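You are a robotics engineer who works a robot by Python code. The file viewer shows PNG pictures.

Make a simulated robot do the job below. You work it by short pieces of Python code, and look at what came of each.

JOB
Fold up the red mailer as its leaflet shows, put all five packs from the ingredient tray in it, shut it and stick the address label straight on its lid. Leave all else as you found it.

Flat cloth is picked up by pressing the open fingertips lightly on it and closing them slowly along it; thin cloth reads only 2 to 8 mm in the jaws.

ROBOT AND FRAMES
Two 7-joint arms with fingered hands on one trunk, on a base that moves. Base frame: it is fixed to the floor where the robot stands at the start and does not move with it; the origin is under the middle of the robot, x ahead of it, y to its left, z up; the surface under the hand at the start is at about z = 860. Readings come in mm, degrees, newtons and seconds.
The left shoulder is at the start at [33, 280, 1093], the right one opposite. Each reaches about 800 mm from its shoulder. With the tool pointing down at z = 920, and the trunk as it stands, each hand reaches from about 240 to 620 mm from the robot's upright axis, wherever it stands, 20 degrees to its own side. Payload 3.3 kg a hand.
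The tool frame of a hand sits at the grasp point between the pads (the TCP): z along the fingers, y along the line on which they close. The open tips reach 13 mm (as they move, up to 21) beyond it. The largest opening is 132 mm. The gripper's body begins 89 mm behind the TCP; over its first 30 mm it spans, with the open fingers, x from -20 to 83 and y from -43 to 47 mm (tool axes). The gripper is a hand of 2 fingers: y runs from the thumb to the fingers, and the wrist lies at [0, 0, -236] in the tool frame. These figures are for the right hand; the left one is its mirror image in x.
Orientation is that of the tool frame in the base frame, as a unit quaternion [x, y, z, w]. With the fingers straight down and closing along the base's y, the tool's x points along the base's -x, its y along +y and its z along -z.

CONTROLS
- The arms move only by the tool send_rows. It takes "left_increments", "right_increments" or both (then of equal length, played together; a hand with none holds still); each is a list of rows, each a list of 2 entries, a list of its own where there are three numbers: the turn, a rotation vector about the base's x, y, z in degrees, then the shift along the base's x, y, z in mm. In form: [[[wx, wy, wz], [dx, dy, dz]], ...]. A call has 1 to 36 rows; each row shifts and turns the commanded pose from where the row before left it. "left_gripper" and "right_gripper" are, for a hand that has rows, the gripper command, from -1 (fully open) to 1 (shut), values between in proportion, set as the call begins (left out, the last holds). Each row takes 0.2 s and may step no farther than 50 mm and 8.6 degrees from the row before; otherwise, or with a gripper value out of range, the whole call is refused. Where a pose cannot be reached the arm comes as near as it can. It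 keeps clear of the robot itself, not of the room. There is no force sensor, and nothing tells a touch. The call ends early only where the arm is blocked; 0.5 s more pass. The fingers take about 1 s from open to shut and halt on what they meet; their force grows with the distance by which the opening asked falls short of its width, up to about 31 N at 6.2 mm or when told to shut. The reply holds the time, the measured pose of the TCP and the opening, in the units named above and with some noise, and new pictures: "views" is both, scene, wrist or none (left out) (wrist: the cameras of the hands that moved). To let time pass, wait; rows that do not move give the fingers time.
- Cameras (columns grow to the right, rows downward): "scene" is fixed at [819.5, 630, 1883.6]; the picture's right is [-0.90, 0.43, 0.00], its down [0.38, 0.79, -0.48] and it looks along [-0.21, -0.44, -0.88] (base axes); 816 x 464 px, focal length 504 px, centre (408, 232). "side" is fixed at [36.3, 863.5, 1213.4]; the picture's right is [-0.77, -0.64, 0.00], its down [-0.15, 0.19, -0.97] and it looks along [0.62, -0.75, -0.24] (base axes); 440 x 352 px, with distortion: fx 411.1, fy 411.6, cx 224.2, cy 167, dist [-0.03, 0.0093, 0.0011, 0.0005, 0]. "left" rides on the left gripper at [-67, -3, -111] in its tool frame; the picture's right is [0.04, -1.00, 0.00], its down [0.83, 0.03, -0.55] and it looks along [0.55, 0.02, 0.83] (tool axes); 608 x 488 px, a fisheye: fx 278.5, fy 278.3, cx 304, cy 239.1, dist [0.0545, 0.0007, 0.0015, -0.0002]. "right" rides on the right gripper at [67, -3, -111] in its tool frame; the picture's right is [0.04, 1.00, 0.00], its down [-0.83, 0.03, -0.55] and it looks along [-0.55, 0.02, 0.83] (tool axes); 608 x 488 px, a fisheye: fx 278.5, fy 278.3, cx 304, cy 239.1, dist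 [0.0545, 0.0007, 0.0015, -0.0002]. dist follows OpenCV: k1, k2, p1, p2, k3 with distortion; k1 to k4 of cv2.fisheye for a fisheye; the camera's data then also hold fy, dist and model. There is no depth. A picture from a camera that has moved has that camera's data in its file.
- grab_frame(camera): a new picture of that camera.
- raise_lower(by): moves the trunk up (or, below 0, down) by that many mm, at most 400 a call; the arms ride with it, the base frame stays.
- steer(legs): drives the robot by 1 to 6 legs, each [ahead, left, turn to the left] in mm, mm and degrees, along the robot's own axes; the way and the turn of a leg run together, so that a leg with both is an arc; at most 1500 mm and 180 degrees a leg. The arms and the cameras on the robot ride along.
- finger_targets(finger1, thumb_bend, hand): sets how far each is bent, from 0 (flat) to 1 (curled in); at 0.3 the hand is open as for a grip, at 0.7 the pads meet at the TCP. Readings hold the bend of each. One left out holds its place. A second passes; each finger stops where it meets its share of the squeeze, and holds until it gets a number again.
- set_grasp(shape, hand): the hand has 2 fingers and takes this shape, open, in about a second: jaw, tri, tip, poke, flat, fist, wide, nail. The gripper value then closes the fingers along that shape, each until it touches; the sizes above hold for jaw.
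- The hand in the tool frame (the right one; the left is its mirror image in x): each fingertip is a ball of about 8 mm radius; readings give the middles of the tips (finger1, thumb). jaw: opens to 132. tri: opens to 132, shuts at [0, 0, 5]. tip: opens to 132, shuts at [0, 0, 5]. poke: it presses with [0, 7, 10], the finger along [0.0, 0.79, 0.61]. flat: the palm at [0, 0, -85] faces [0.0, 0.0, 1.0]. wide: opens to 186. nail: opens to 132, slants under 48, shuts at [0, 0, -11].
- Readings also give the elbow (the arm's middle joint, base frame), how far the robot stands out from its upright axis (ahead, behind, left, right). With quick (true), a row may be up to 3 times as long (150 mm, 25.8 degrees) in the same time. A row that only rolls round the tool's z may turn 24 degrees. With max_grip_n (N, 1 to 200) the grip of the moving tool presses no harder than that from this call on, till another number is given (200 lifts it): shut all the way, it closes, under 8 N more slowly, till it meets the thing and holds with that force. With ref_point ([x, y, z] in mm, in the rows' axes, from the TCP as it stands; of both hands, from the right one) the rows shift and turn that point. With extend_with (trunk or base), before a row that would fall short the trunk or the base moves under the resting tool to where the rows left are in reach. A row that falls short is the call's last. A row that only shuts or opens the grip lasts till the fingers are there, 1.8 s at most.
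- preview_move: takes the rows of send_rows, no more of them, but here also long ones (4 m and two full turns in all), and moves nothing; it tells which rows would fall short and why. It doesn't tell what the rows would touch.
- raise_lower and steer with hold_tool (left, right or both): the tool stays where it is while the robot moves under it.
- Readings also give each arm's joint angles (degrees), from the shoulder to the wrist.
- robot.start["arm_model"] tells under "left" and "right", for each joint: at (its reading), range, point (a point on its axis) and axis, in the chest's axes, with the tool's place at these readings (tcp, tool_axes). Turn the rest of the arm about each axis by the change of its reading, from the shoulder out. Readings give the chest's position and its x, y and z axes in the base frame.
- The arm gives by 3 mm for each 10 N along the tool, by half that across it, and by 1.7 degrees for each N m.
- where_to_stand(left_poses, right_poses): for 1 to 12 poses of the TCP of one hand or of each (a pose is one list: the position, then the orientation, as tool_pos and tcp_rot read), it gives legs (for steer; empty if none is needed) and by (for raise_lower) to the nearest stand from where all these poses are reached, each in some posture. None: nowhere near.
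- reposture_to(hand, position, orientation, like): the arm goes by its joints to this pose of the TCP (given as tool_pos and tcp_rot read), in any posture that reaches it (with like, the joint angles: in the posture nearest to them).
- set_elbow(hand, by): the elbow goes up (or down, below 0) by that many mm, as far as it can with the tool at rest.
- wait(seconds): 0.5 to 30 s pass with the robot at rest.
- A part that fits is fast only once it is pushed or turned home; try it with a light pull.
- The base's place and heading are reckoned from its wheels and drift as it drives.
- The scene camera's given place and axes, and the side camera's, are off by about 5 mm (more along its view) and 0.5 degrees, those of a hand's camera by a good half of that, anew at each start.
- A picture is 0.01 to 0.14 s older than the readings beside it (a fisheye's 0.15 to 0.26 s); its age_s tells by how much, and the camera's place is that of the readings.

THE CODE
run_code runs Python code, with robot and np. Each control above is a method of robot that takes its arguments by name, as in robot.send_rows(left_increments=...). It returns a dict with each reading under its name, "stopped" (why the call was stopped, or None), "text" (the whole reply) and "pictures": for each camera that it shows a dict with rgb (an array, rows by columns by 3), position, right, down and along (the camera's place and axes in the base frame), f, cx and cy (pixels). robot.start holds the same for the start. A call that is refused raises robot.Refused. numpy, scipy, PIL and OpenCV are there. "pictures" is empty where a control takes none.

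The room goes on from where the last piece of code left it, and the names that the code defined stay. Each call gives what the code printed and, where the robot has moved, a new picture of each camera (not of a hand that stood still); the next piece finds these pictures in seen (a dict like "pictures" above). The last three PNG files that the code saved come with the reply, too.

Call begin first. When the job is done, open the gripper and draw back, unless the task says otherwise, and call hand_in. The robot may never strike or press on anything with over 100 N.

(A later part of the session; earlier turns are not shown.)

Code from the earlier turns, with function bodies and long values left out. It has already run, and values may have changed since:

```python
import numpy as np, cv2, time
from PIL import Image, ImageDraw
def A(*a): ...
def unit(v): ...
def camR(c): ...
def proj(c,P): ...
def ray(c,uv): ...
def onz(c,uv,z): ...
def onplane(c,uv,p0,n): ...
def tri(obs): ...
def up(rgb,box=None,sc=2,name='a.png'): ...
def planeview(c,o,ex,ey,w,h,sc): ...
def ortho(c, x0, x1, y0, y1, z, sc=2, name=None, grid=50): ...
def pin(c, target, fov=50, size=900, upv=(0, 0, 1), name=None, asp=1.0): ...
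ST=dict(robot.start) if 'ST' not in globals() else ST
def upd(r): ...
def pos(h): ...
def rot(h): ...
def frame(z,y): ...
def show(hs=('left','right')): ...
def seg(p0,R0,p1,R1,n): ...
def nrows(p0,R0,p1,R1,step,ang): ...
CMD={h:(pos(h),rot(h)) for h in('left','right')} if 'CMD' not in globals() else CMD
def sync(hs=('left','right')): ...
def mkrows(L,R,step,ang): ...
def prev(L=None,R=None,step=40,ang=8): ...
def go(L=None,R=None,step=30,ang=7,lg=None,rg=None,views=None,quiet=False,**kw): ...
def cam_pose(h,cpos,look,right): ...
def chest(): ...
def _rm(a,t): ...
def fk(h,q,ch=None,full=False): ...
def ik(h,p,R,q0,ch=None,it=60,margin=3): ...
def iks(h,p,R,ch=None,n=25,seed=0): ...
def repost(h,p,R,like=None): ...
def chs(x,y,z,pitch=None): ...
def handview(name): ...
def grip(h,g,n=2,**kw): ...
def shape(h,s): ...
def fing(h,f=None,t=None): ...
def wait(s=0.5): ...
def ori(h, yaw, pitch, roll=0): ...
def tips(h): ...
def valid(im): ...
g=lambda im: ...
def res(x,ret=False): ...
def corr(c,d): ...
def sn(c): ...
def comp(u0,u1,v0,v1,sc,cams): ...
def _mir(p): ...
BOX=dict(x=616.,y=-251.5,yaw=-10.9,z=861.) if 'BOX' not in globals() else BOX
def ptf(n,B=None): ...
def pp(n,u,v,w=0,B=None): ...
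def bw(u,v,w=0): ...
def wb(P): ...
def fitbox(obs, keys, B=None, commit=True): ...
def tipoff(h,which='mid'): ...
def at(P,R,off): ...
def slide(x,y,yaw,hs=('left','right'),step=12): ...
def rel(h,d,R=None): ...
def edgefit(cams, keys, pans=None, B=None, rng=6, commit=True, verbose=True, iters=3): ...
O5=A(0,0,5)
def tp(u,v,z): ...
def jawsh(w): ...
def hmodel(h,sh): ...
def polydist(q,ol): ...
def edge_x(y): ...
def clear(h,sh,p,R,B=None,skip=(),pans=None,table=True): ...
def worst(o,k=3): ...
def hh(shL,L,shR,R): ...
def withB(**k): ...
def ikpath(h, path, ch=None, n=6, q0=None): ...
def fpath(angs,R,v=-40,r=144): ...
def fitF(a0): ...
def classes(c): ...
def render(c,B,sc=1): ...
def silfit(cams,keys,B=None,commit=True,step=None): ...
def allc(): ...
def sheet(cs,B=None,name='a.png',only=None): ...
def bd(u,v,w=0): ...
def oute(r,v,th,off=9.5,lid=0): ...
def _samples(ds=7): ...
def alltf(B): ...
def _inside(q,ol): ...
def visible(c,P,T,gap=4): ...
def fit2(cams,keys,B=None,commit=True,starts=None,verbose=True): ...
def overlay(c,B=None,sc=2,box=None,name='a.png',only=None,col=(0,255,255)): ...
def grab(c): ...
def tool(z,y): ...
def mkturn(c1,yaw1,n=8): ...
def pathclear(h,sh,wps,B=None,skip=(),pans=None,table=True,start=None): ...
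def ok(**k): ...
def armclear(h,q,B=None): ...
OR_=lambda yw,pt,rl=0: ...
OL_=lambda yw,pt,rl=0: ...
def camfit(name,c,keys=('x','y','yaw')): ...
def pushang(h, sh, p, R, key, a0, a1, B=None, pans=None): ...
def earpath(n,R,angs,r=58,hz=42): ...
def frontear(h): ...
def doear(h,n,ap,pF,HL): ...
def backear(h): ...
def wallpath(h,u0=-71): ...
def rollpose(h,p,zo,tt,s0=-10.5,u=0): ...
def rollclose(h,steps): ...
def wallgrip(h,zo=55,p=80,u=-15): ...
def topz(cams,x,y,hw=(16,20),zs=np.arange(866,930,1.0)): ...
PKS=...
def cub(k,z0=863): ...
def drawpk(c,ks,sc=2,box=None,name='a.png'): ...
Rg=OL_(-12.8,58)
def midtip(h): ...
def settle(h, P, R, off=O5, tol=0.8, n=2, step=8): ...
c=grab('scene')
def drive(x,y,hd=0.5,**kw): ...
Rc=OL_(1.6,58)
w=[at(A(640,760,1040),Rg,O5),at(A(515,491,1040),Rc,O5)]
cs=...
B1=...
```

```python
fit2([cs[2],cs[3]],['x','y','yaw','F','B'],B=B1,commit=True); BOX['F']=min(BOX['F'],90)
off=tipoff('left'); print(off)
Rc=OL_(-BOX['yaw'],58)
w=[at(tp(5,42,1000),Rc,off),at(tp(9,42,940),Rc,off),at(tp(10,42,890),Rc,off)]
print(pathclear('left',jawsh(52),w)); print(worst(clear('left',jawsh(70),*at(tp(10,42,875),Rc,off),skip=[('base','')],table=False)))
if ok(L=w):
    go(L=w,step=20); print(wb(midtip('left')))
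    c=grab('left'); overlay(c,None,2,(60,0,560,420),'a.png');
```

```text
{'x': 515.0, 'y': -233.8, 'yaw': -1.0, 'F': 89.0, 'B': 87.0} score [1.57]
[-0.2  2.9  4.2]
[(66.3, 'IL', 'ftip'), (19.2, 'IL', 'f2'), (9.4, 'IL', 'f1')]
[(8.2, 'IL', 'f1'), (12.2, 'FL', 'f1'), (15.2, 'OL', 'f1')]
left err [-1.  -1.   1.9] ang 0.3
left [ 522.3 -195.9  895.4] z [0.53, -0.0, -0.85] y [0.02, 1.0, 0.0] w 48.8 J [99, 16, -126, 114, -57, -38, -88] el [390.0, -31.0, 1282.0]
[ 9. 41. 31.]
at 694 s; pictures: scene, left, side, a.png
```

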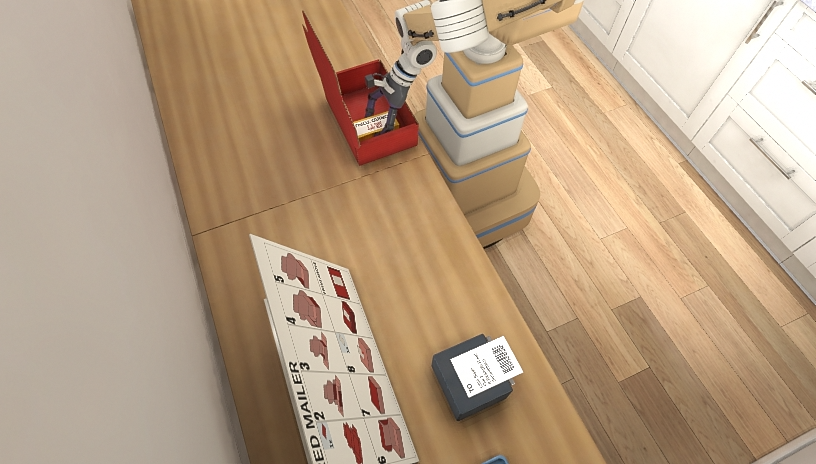

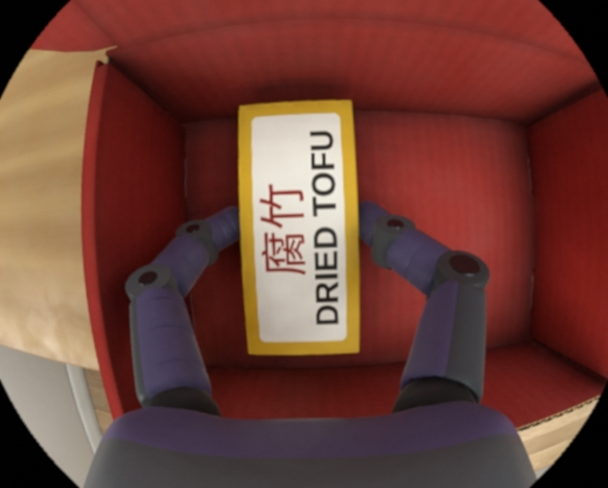

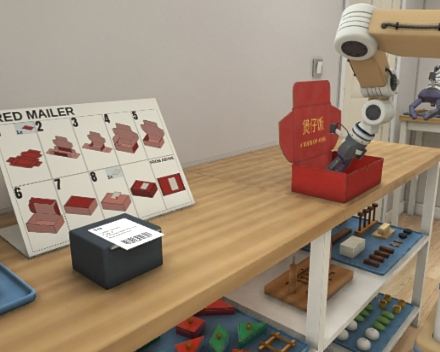

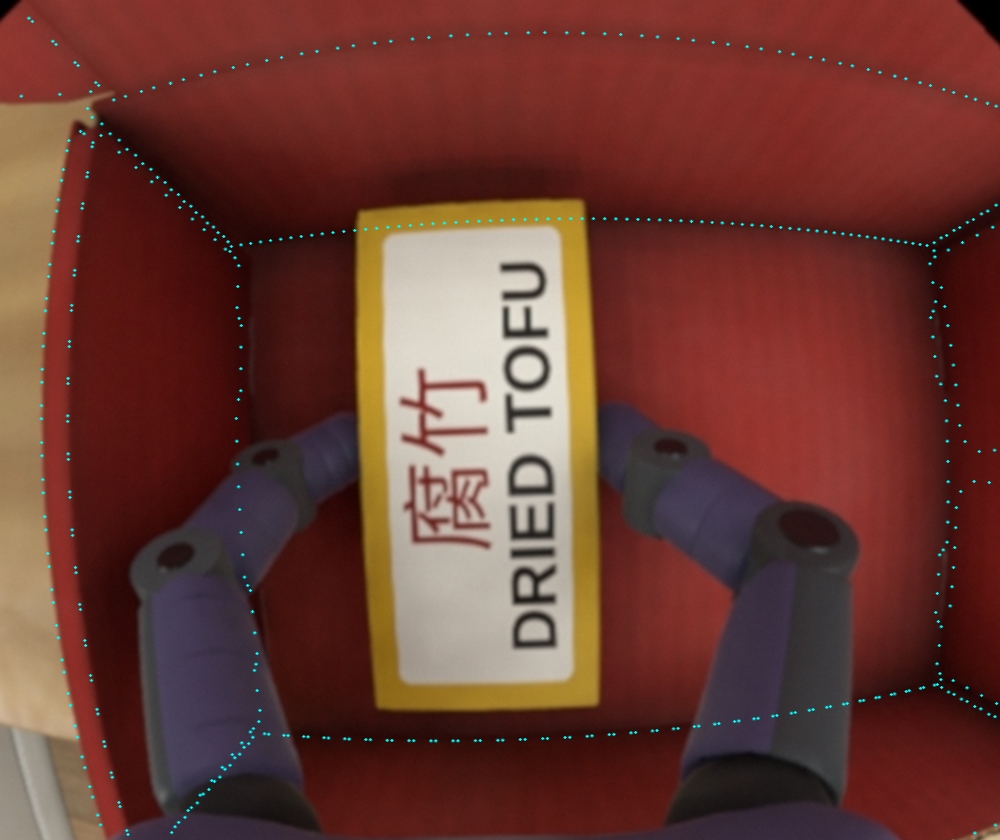

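```python
go(L=at(tp(11,42,877),Rc,off),step=7,quiet=True)
settle('left',tp(11,42,874.8),Rc,off,n=1)
print(CMD['left'][0]-pos('left'))
grip('left',0.0,n=3); print(ST['left_width'])
cA=grab('left')
go(L=[rel('left',[0,0,40]),at(tp(0,30,960),Rc,O5)],step=15,quiet=True); cB=grab('left')
go(L=at(tp(-35,0,1000),Rc,O5),step=20,quiet=True); cC=grab('left')
Image.fromarray(np.hstack([cA['rgb'],cB['rgb'],cC['rgb']])).save('a.png')
x,y,_=tp(11,42,0); print(topz([cA,cB,cC],x,y))
```

```text
settled [ 527.5 -192.8  875.2]
[ 0.3  2.6 -1.4]
66.4
(np.float64(881.0), np.float64(0.65))
at 700 s; pictures: scene, left, side, a.png
```

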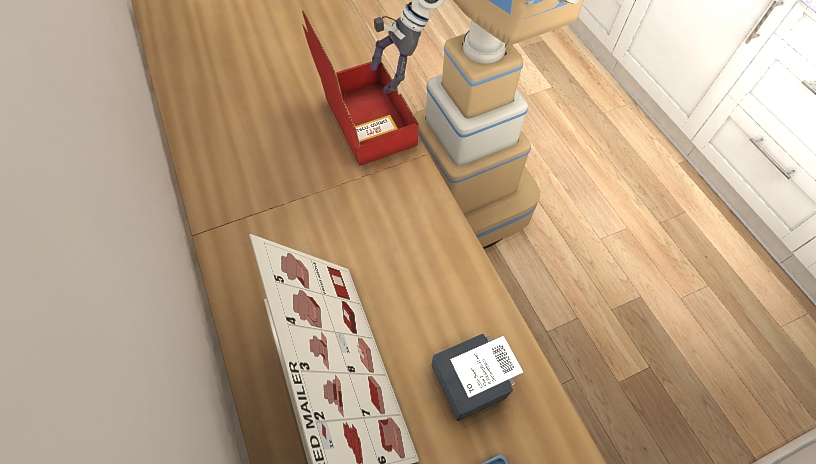

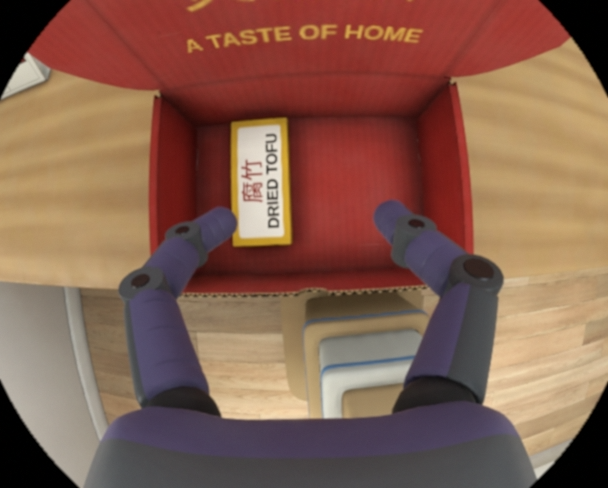

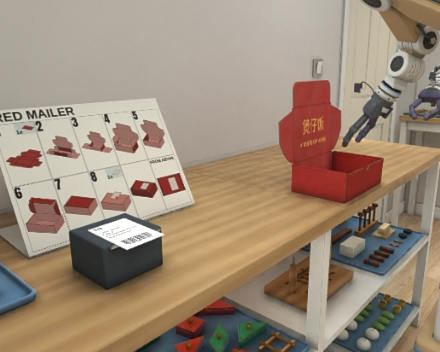

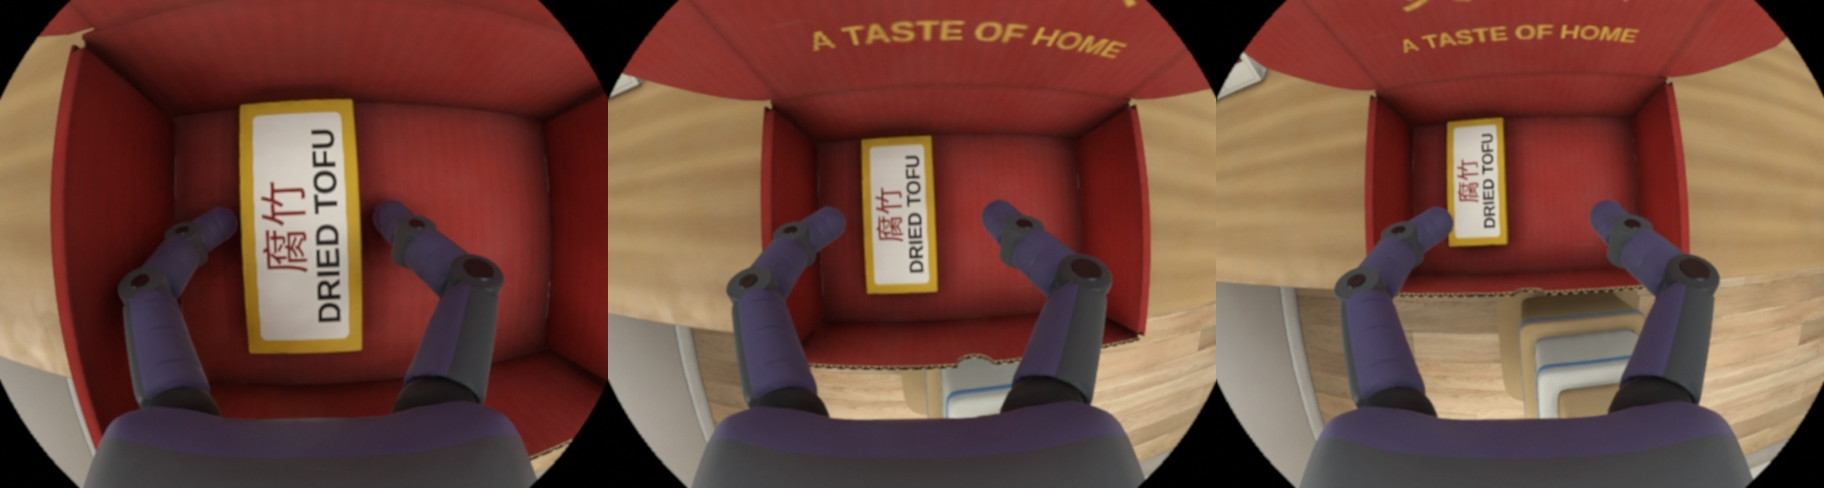

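```python
print(robot.start['chest position'],robot.start['chest axes'],robot.start['trunk travel left (down, up)'])
print(chs(150,400,1100),chs(150,400,1000))
k=PKS['shiitake']
for by in (370,430,500):
  for cz in (1250,1170,1100):
    best=None
    for pt in range(60,20,-4):
        R=OL_(1.7,pt); p_,_=at(A(k['x'],k['y'],876),R,O5)
        q,e,el=ik('left',p_,R,[77,51,-98,58,-37,-10,-162],chs(148,by,cz),it=120,margin=4)
        if e<1: best=(pt,np.round(q).astype(int).tolist(),el); break
    print(by,cz,best)
R=OL_(1.7,45); p_,_=at(A(k['x'],k['y'],876),R,O5)
print(robot.where_to_stand(left_poses=[list(p_)+list(R.as_quat())])['text'])
```

```text
[17.8, 1.1, 1092.7] [[0.9977, -0.0001, -0.0671], [0.0, 1.0, -0.0009], [0.0671, 0.0009, 0.9977]] [-375.0, 386.0]
(array([ 167.5,  400. , 1100. ]), array([[ 1. ,  0. ,  0.1],
       [ 0. ,  1. ,  0. ],
       [-0.1,  0. ,  1. ]])) (array([ 168.,  400., 1000.]), array([[ 1. ,  0. ,  0.1],
       [ 0. ,  1. ,  0. ],
       [-0.1,  0. ,  1. ]]))
370 1250 None
370 1170 None
370 1100 (36, [90, 29, -114, 16, -20, 23, -166], array([ 447.5,  768. , 1072.9]))
430 1250 None
430 1170 (36, [81, 26, -108, 23, -16, 10, -167], array([ 443.2,  813.3, 1109. ]))
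430 1100 (44, [94, 20, -125, 13, -29, 27, -158], array([ 463.8,  784.8, 1086.5]))
500 1250 None
500 1170 (44, [85, 13, -117, 12, -27, 16, -159], array([ 462. ,  819. , 1118.9]))
500 1100 (48, [96, 12, -125, 14, -37, 24, -155], array([ 471.7,  816.3, 1097. ]))
legs: [[75.0, 825.0, 0.0], [0.0, 0.0, -30.0]]
by: -100.0
at 700 s; pictures: scene, side
```

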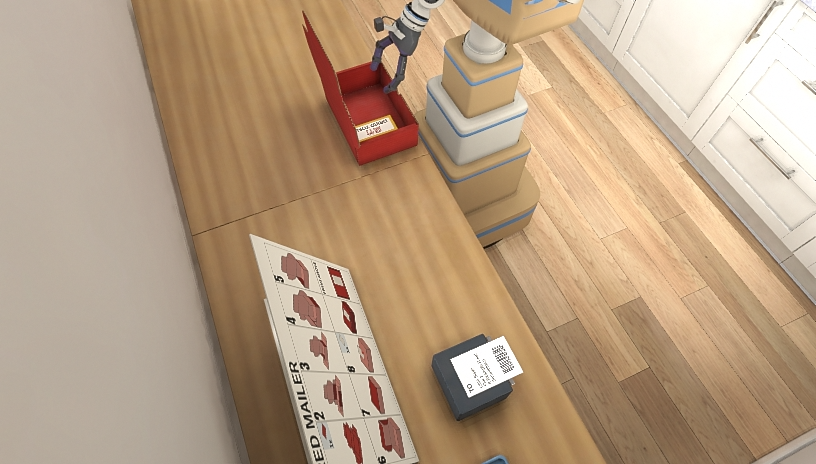

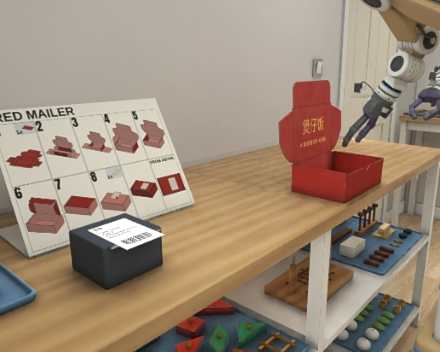

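```python
for nm,yaw in(('shiitake',1.7),('ginger',-8.8),('rice',-4.9)):
  k=PKS[nm]
  for by in (321,345):
    for cz in (1170,1100,1040):
        best=None
        for pt in range(64,15,-3):
            R=OL_(yaw,pt); p_,_=at(A(k['x'],k['y'],876),R,O5)
            q,e,el=ik('left',p_,R,[77,51,-98,58,-37,-10,-162],chs(148,by,cz),it=120,margin=4)
            if e<1: best=(pt,np.round(q).astype(int).tolist(),el); break
        print(nm,by,cz,best)
print(robot.start['stands out'])
c=grab('right'); ortho(c,-250,500,-750,0,300,1.2,'a.png',grid=50); ortho(robot.start['pictures']['scene'],-450,450,-450,450,250,1.0,'b.png',grid=50);
```

```text
shiitake 321 1170 None
shiitake 321 1100 None
shiitake 321 1040 (28, [95, 36, -116, 20, -12, 25, -165], array([ 431.6,  752.4, 1028.6]))
shiitake 345 1170 None
shiitake 345 1100 (31, [86, 31, -113, 14, -11, 25, -165], array([ 440.9,  752.4, 1056.3]))
shiitake 345 1040 (34, [98, 30, -121, 14, -20, 29, -162], array([ 445.6,  751. , 1038.6]))
ginger 321 1170 (28, [77, 14, -117, 12, -8, 0, -150], array([ 451.1,  647.4, 1080.4]))
ginger 321 1100 (37, [90, 15, -103, 12, -31, 2, -166], array([ 469.1,  648.7, 1077.2]))
ginger 321 1040 (40, [101, 11, -142, 13, -28, 24, -133], array([ 471.5,  640.9, 1048. ]))
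ginger 345 1170 (31, [79, 11, -123, 12, -13, 1, -144], array([ 455.6,  657.4, 1088.2]))
ginger 345 1100 (40, [93, 9, -138, 12, -26, 17, -134], array([ 471.6,  653.2, 1075.9]))
ginger 345 1040 (40, [101, 10, -132, 13, -34, 18, -141], array([ 472.8,  652.7, 1053. ]))
rice 321 1170 (64, [93, 24, -99, 31, -60, 2, -166], array([ 454.5,  692. , 1167.4]))
rice 321 1100 (64, [102, 25, -98, 33, -69, 1, -165], array([ 454.8,  697.5, 1137.5]))
rice 321 1040 (64, [111, 17, -110, 21, -73, 15, -168], array([ 458.8,  662.3, 1110.9]))
rice 345 1170 (64, [92, 23, -98, 35, -61, -2, -162], array([ 455.6,  712.8, 1167.8]))
rice 345 1100 (64, [102, 24, -96, 37, -70, -1, -162], array([ 456.5,  716.7, 1137.6]))
rice 345 1040 (64, [110, 18, -99, 24, -76, 5, -167], array([ 458.7,  686.5, 1111.1]))
[479.0, 280.0, 434.0, 337.0]
at 700 s; pictures: a.png, b.png
```

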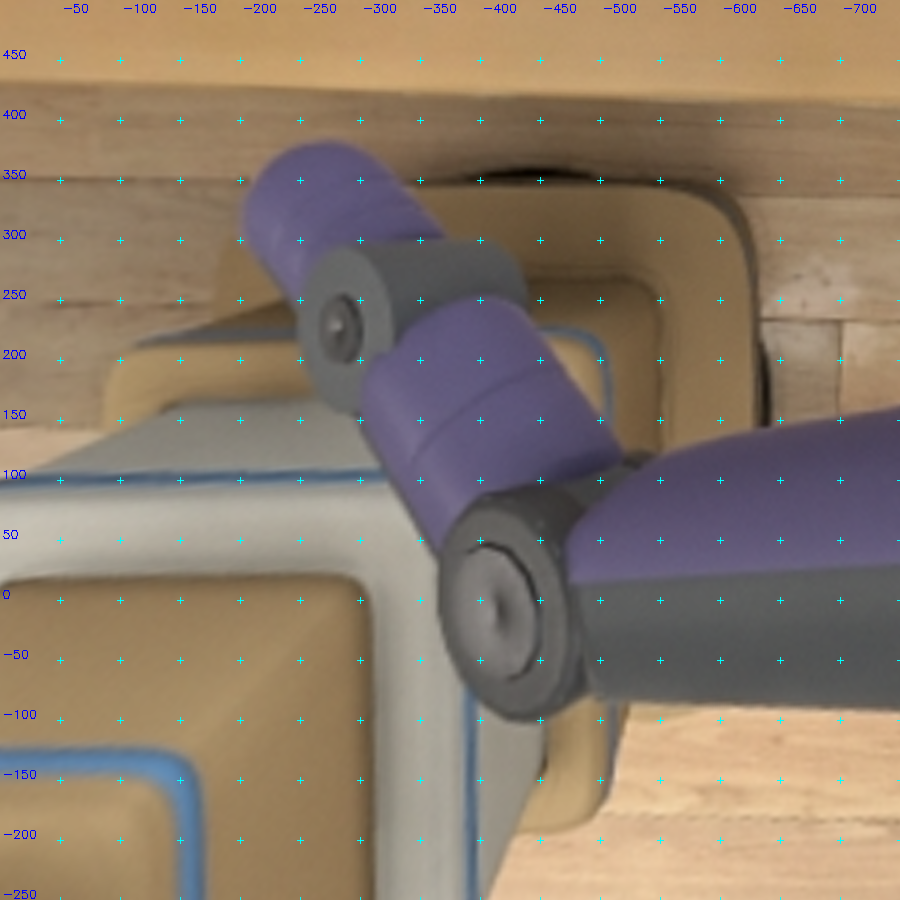

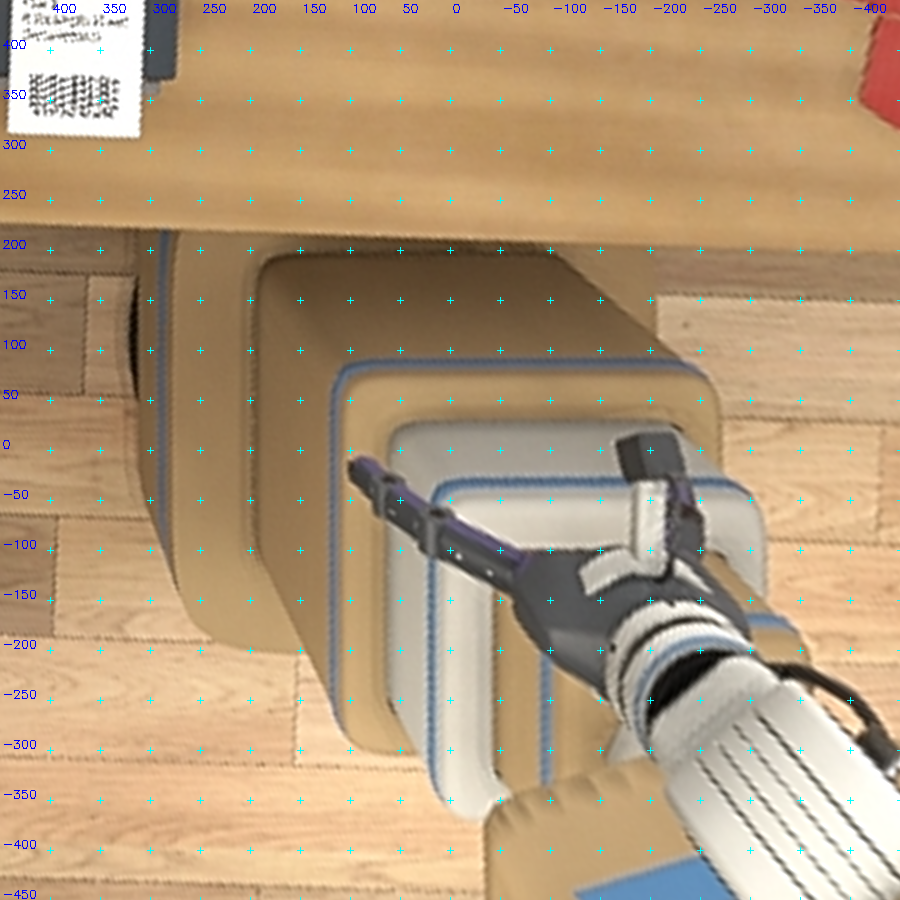

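```python
for pt in (36,40,44,48):
    R=OL_(1,pt)
    print(pt,worst(clear('left',jawsh(70),*at(tp(22,-42,875),R,O5),skip=[('base','')],table=False),2),worst(clear('left',jawsh(104),*at(tp(46,0,894),R,O5),skip=[('base','')],table=False),2))
for by in (321,430):
    q=[85,52,-96,60,-48,-9,-161]
    for P in([700,760,990],[780,750,980],[800,750,980],[800,860,980],[830,860,960],[860,861,930],[883,861,876]):
        R=OL_(1.7,42); q,e,el=ik('left',at(P,R,O5)[0],R,q,chs(148,by,1100),it=120,margin=4); print(by,P,round(e),np.round(q).astype(int).tolist(),el)
```

```text
36 [(-10.1, 'F', 'palm'), (11.3, 'IR', 't1')] [(10.6, 'F', 'wrist'), (26.9, 'B', 'ttip')]
40 [(-2.9, 'F', 'palm'), (11.5, 'IR', 't1')] [(19.5, 'F', 'wrist'), (26.9, 'B', 'ttip')]
44 [(4.7, 'F', 'palm'), (11.6, 'IR', 't1')] [(26.9, 'B', 'ttip'), (28.7, 'F', 'wrist')]
48 [(11.7, 'IR', 't1'), (12.4, 'FR', 't1')] [(26.9, 'B', 'ttip'), (38.0, 'F', 'wrist')]
321 [700, 760, 990] 0 [108, 69, -84, 101, -67, -15, -153] [ 305.4  862.9 1135.9]
321 [780, 750, 980] 0 [105, 55, -86, 78, -59, -13, -163] [ 366.7  823.2 1140.1]
321 [800, 750, 980] 0 [105, 51, -87, 71, -57, -11, -166] [ 381.7  809.4 1142.2]
321 [800, 860, 980] 0 [120, 51, -126, 54, -37, 17, -165] [ 369.7  810.6 1177.1]
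321 [830, 860, 960] 0 [112, 42, -127, 38, -32, 25, -165] [ 405.7  779.3 1157. ]
321 [860, 861, 930] 3 [98, 30, -143, 11, -11, 42, -144] [ 442.7  731.9 1097.9]
321 [883, 861, 876] 295 [80, 22, -143, 6, -1, 54, -135] [442.5 675.7 991.4]
430 [700, 760, 990] 0 [109, 55, -83, 111, -76, -24, -130] [ 364.6  931.2 1153. ]
430 [780, 750, 980] 0 [105, 44, -85, 86, -66, -23, -145] [ 405.7  891.3 1146.7]
430 [800, 750, 980] 0 [104, 41, -85, 79, -63, -22, -150] [ 415.   879.1 1147.2]
430 [800, 860, 980] 0 [105, 51, -86, 71, -58, -11, -166] [ 381.7  918.6 1141. ]
430 [830, 860, 960] 0 [105, 45, -94, 60, -50, -6, -168] [ 402.8  895.9 1142.1]
430 [860, 861, 930] 0 [103, 37, -104, 46, -42, 3, -167] [ 427.6  863.6 1134.7]
430 [883, 861, 876] 0 [95, 27, -109, 26, -33, 13, -168] [ 453.2  817.6 1096.9]
at 700 s; pictures: none, as the robot has not moved
```

```python
print(ok(R=(A(385,-640,1130),OR_(85,35))))
go(L=at(tp(-35,40,1040),Rc,O5),R=(A(385,-640,1130),OR_(85,35)),step=25)
drive(145,321); show()
w=[at(A(640,700,1110),OL_(0,45),O5),at(A(750,790,1130),OL_(0,38),O5)]
if ok(L=w):
    go(L=w,step=30); print(ST['stands out'])
```

```text
True
left err [ 0.1 -0.5 -0. ] ang 0.2
right err [ 0.4 -1.4  0.1] ang 0.4
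left [ 478.2 -193.6 1044.2] z [0.53, -0.01, -0.85] y [0.02, 1.0, 0.0] w 66.4 J [126, 18, -115, 136, -70, -16, -67] el [346.0, -23.0, 1412.0]
right [ 385.4 -641.4 1130.1] z [0.08, 0.82, -0.57] y [1.0, -0.09, 0.01] w 19.3 J [94, 90, -77, 124, -56, 46, 152] el [143.0, -942.0, 1264.0]
leg [ 65. 687.   0.] stopped None base [145.0, 316.1, 1.1] chest [152.3, 311.3, 1256.2] out [410.0, 311.0, 413.0, 637.0]
left [ 535.1  492.3 1044.4] z [0.53, -0.01, -0.85] y [0.01, 1.0, 0.0] w 66.4 J [126, 18, -115, 136, -70, -15, -67] el [404.0, 663.0, 1408.0]
right [ 442.9   44.3 1130. ] z [0.07, 0.82, -0.57] y [1.0, -0.08, -0.0] w 19.3 J [94, 90, -77, 123, -56, 46, 152] el [205.0, -259.0, 1261.0]
left err [-0.2  1.4 -0.6] ang 0.1
left [ 745.9  791.4 1132.5] z [0.79, -0.0, -0.62] y [0.0, 1.0, 0.0] w 66.4 J [121, 61, -120, 86, -40, -6, -156] el [308.0, 839.0, 1328.0]
[628.0, 311.0, 590.0, 634.0]
at 708 s; pictures: scene, right, left, side
```

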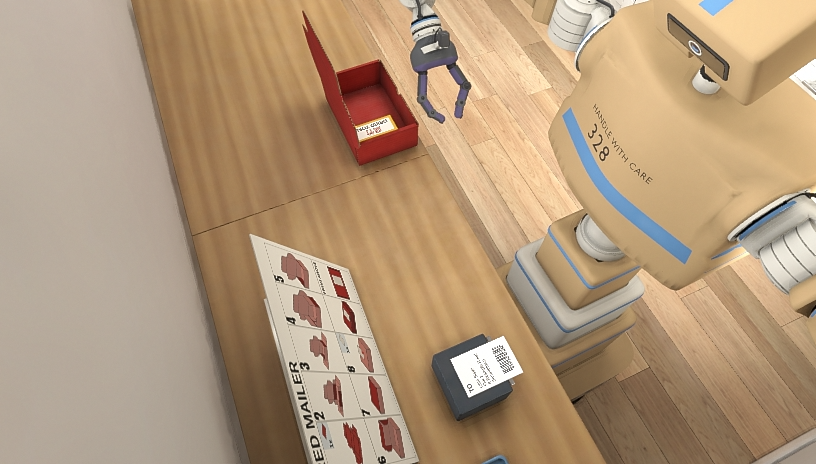

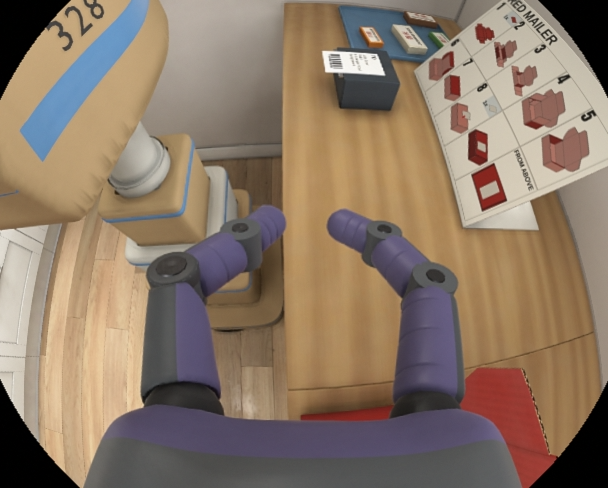

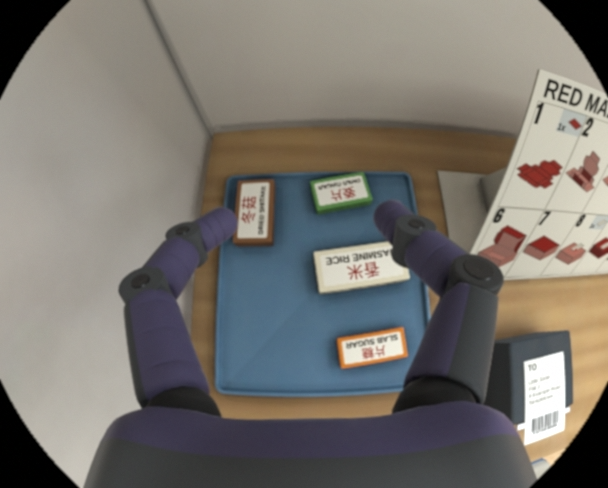

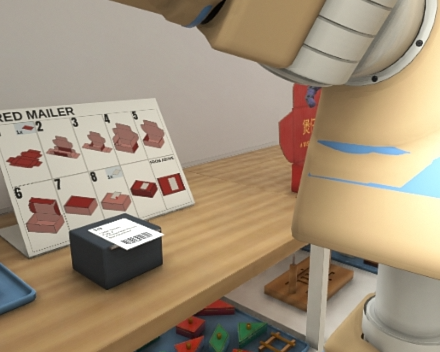

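```python
cH=grab('left')
r=upd(robot.raise_lower(by=-155)); sync(); print(r['stopped']); show(); print(ST['chest position'],ST['stands out'])
c0=grab('left')
Rs=OL_(1.7,36)
w=[at(A(800,835,960),Rs,O5),at(A(830,858,925),Rs,O5)]
print(prev(L=w+[at(A(852,861,877),Rs,O5)])[:400])
if ok(L=w):
    go(L=w,step=20,lg=-0.1); print(ST['stands out'])
    c1=grab('left'); print(topz([cH,c0,c1],885,861)); ortho(c1,790,970,780,950,882,5,'a.png',grid=20)
```

```text
None
left [745.8 789.9 978.1] z [0.79, 0.0, -0.62] y [0.0, 1.0, 0.0] w 66.4 J [101, 65, -84, 86, -53, -14, -165] el [314.0, 848.0, 1126.0]
right [442.   46.6 973.9] z [0.07, 0.81, -0.58] y [1.0, -0.09, 0.0] w 19.3 J [89, 92, -69, 126, -55, 46, 153] el [203.0, -257.0, 1111.0]
[160.5, 313.1, 1103.3] [627.0, 311.0, 593.0, 636.0]
every row is in reach
left fingertips at the last pose, as now bent (base frame): [[854.0, 903.0, 877.0], [851.0, 820.0, 877.0]]
left err [ 0.4  1.3 -1.2] ang 0.3
left [826.4 859.4 926.7] z [0.81, -0.02, -0.59] y [0.03, 1.0, -0.0] w 71.9 J [101, 48, -109, 44, -29, 14, -174] el [382.0, 798.0, 1119.0]
[710.0, 310.0, 608.0, 636.0]
(np.float64(883.0), np.float64(0.9))
at 713 s; pictures: scene, right, left, side, a.png
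```

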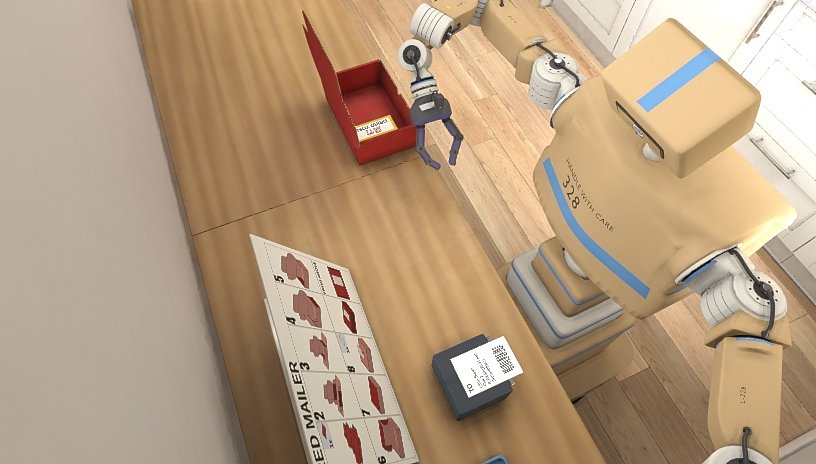

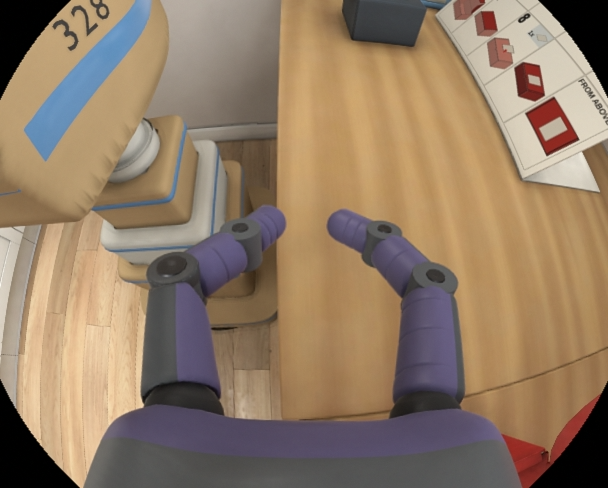

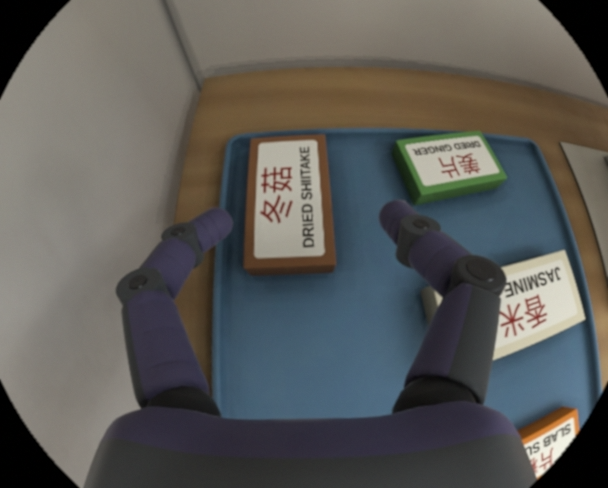

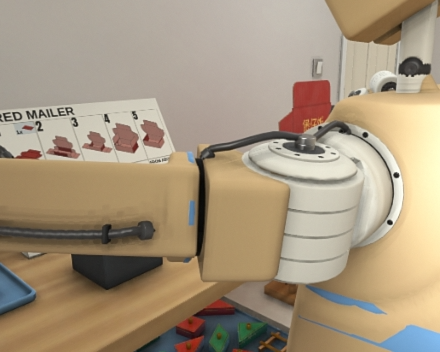

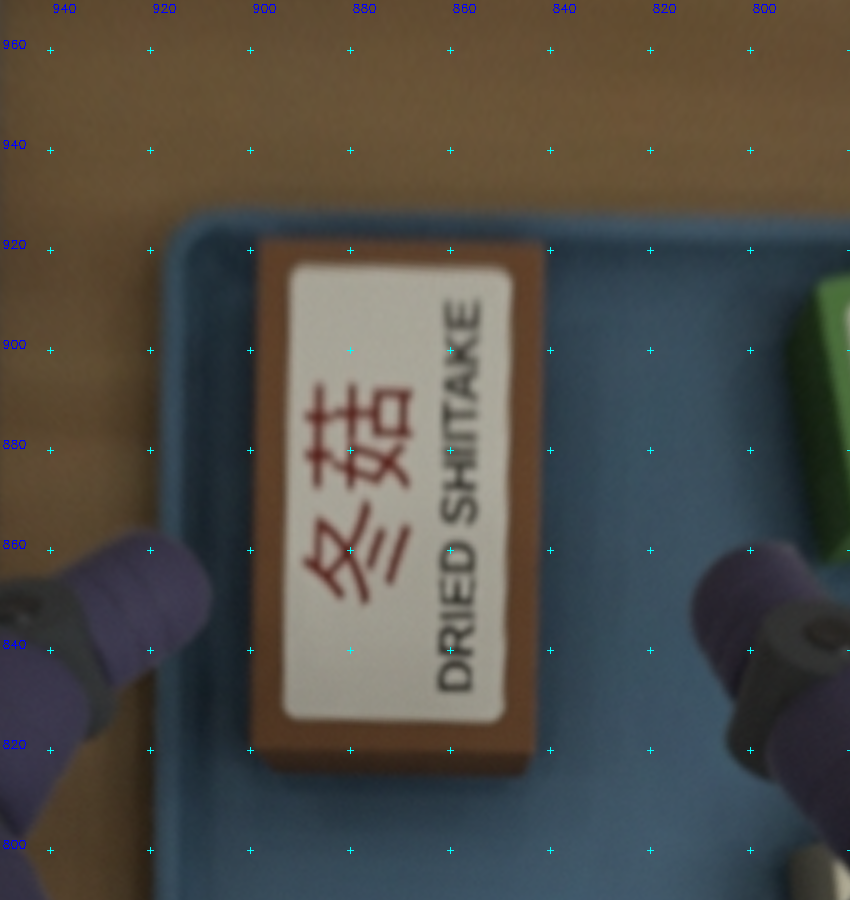

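```python
ims=[ortho(c,800,950,820,940,873,5,None,grid=20) for c in (cH,c0,c1)]
Image.fromarray(np.hstack(ims)).save('a.png')
for c in (cH,c0,c1): print(c['position'])
```

```text
[ 702.4  789.9 1252.9]
[ 700.4  790.2 1096.5]
[ 776.5  860.1 1045.4]
at 713 s; pictures: a.png
```

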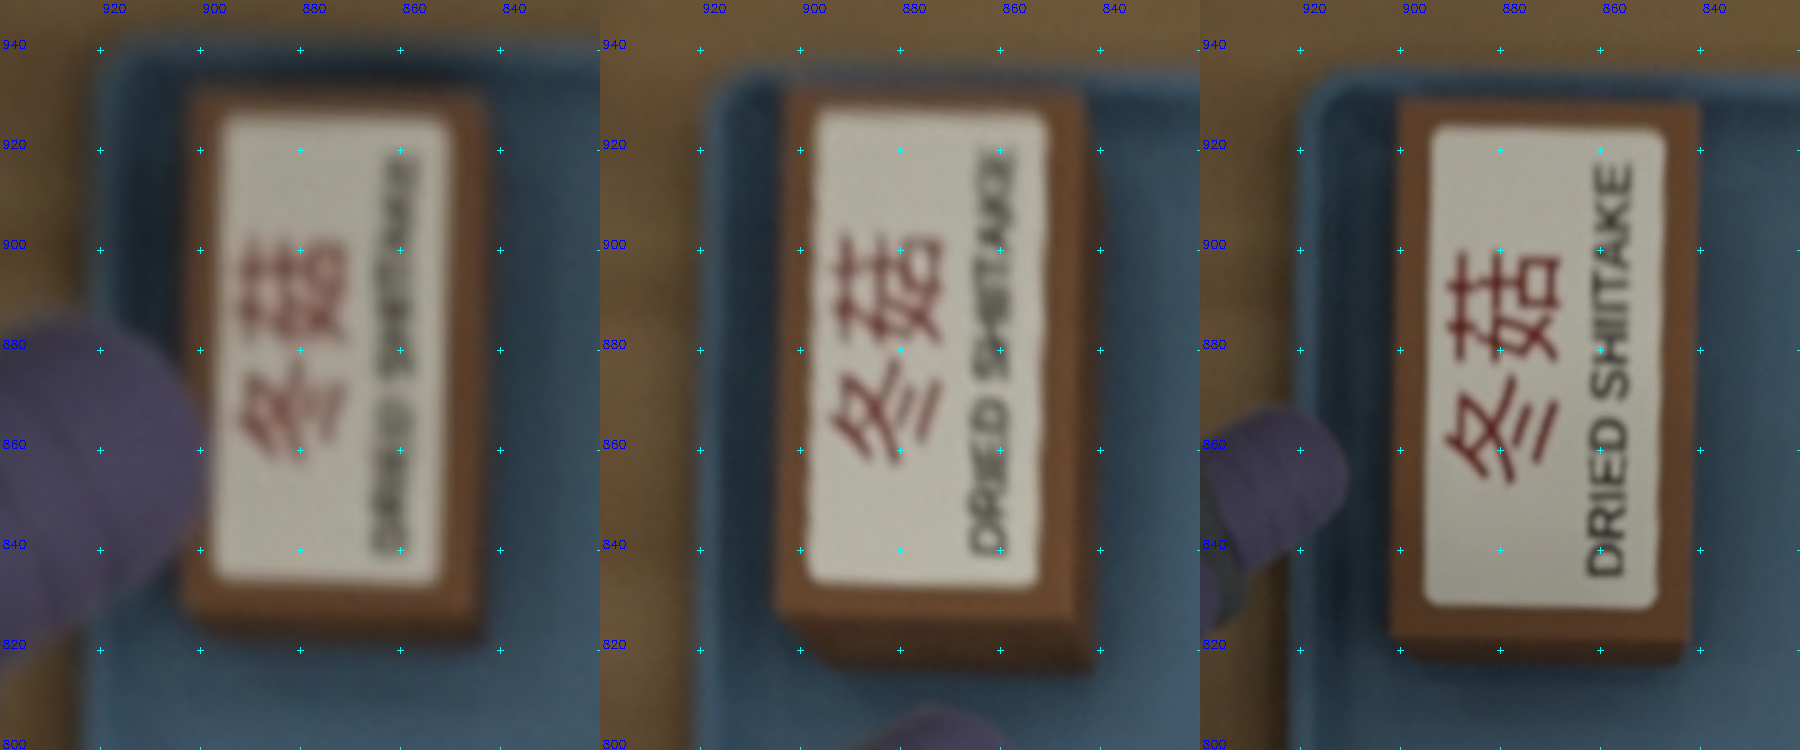

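```python
Rs=OL_(1.0,34)
w=[at(A(845,870,905),Rs,O5),at(A(848,870,892),Rs,O5)]
if ok(L=w+[at(A(848,870,878),Rs,O5)]):
    go(L=w,step=12,lg=0.02); print(tips('left'),ST['stands out'])
    c=grab('left'); ortho(c,790,950,790,950,883,5,'a.png',grid=20)
```

```text
left err [0.2 0.4 0.2] ang 0.3
left [844.1 870.5 895. ] z [0.83, -0.01, -0.56] y [0.01, 1.0, -0.0] w 63.9 J [93, 42, -112, 30, -18, 20, -169] el [404.0, 773.0, 1092.0]
[[849.  910.4 892.4]
 [847.9 831.  892. ]] [727.0, 310.0, 617.0, 636.0]
at 715 s; pictures: scene, left, side, a.png
```

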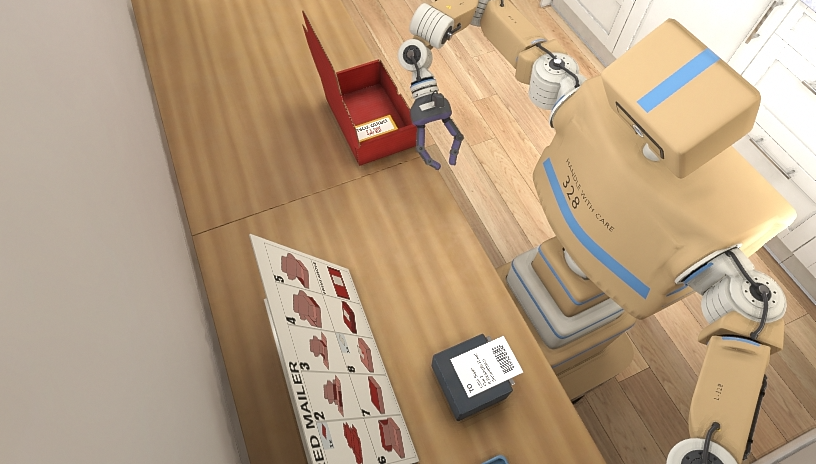

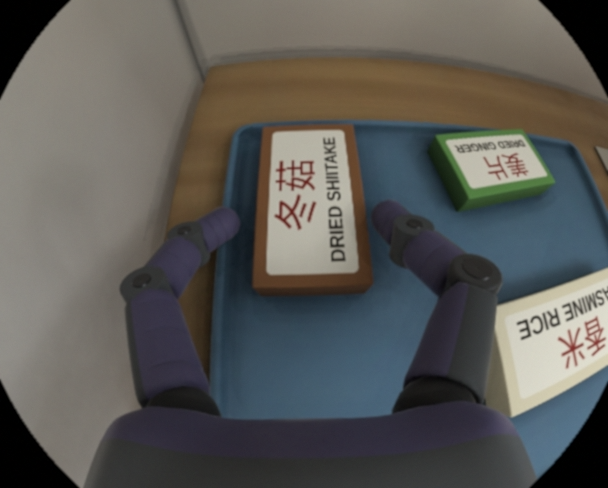

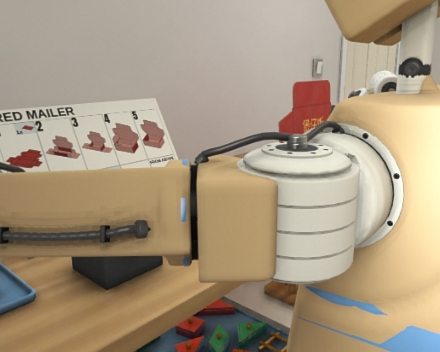

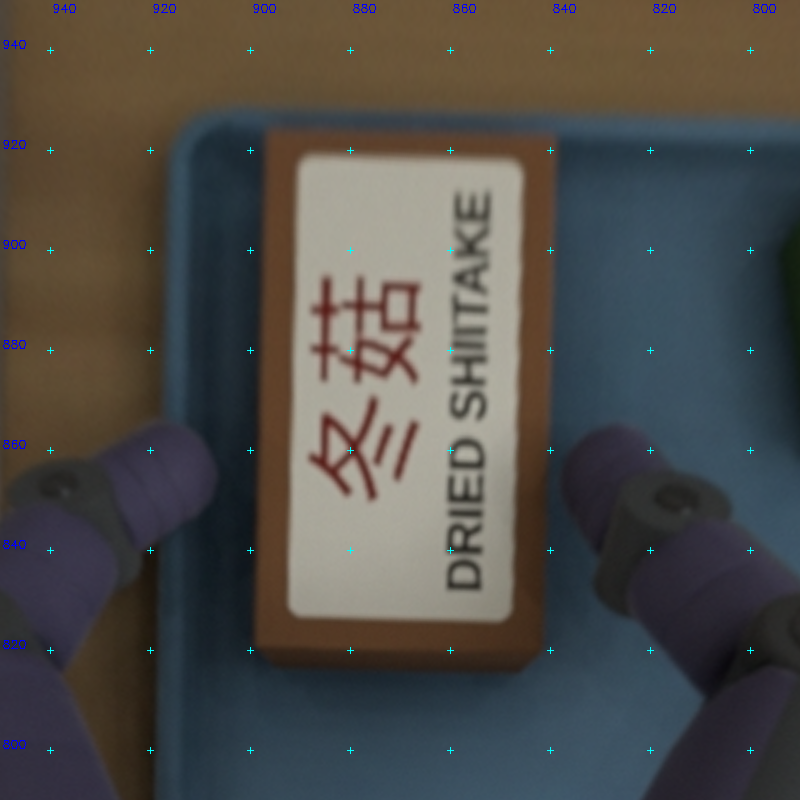

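```python
go(L=at(A(850,867,892),Rs,O5),step=6,quiet=True)
go(L=at(A(850,867,878),Rs,O5),step=6); print(tips('left'))
grip('left',1,n=3,max_grip_n=10); print('w',ST['left_width'],tips('left'))
c1=grab('left')
go(L=rel('left',[-6,-6,2]),step=5,quiet=True)
go(L=rel('left',[-40,-8,0]),step=10,quiet=True); print('w',ST['left_width'],ST['stands out'])
c2=grab('left'); Image.fromarray(np.hstack([c1['rgb'],c2['rgb']])).save('a.png')
```

```text
left err [1.3 0.5 2.5] ang 0.5
left [847.2 867.6 883.3] z [0.83, -0.01, -0.55] y [0.01, 1.0, -0.0] w 63.2 J [91, 40, -112, 27, -16, 21, -169] el [408.0, 768.0, 1083.0]
[[852.  907.5 880.8]
 [851.  828.2 880.2]]
w 50.6 [[852.  902.2 878.7]
 [850.3 835.8 879.8]]
w 50.5 [682.0, 310.0, 598.0, 635.0]
at 720 s; pictures: scene, left, side, a.png
```

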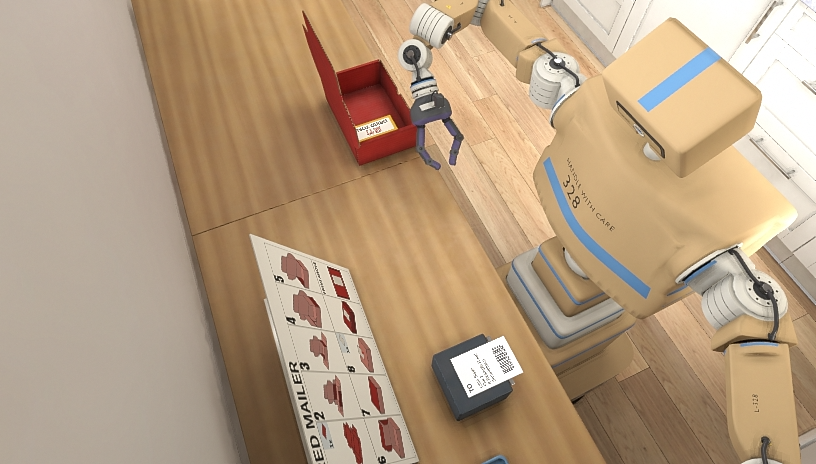

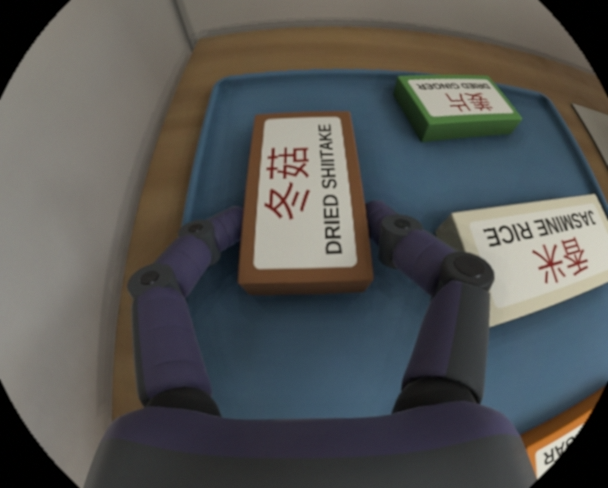

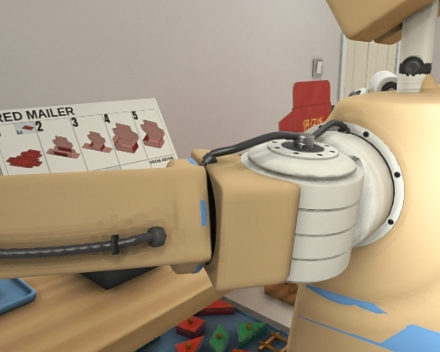

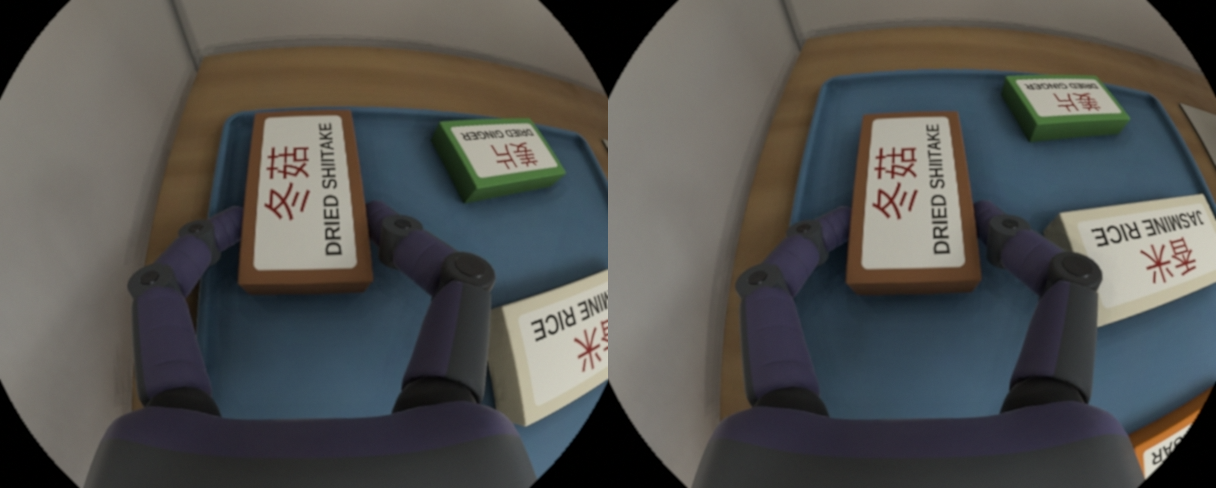

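```python
go(L=rel('left',[-60,0,0]),step=12); print(ST['stands out'],tips('left'))
go(L=rel('left',[0,0,-2]),step=4,quiet=True)
grip('left',-0.1,n=3)
go(L=rel('left',[0,0,35]),step=12,quiet=True)
Rs=OL_(1.0,56); m=midtip('left')
w=at(A(m[0]+22,m[1],915),Rs,O5)
if ok(L=w):
    go(L=w,step=12); print(ST['stands out'])
    c=grab('left'); ortho(c,680,860,770,930,883,5,'a.png',grid=20)
```

```text
left err [-1.  -0.7  0. ] ang 0.2
left [738.9 852.4 882.8] z [0.83, -0.02, -0.56] y [0.02, 1.0, -0.0] w 50.5 J [104, 70, -119, 81, -17, -4, -170] el [293.0, 862.0, 1114.0]
[622.0, 311.0, 609.0, 635.0] [[743.4 886.  880.1]
 [743.  819.8 880.4]]
left err [ 0.1 -0.2 -1. ] ang 0.4
left [762.1 852.5 918.1] z [0.56, -0.02, -0.83] y [0.02, 1.0, -0.01] w 72.9 J [112, 43, -123, 41, -50, 24, -171] el [393.0, 776.0, 1168.0]
[643.0, 310.0, 602.0, 636.0]
at 726 s; pictures: scene, left, side, a.png
```

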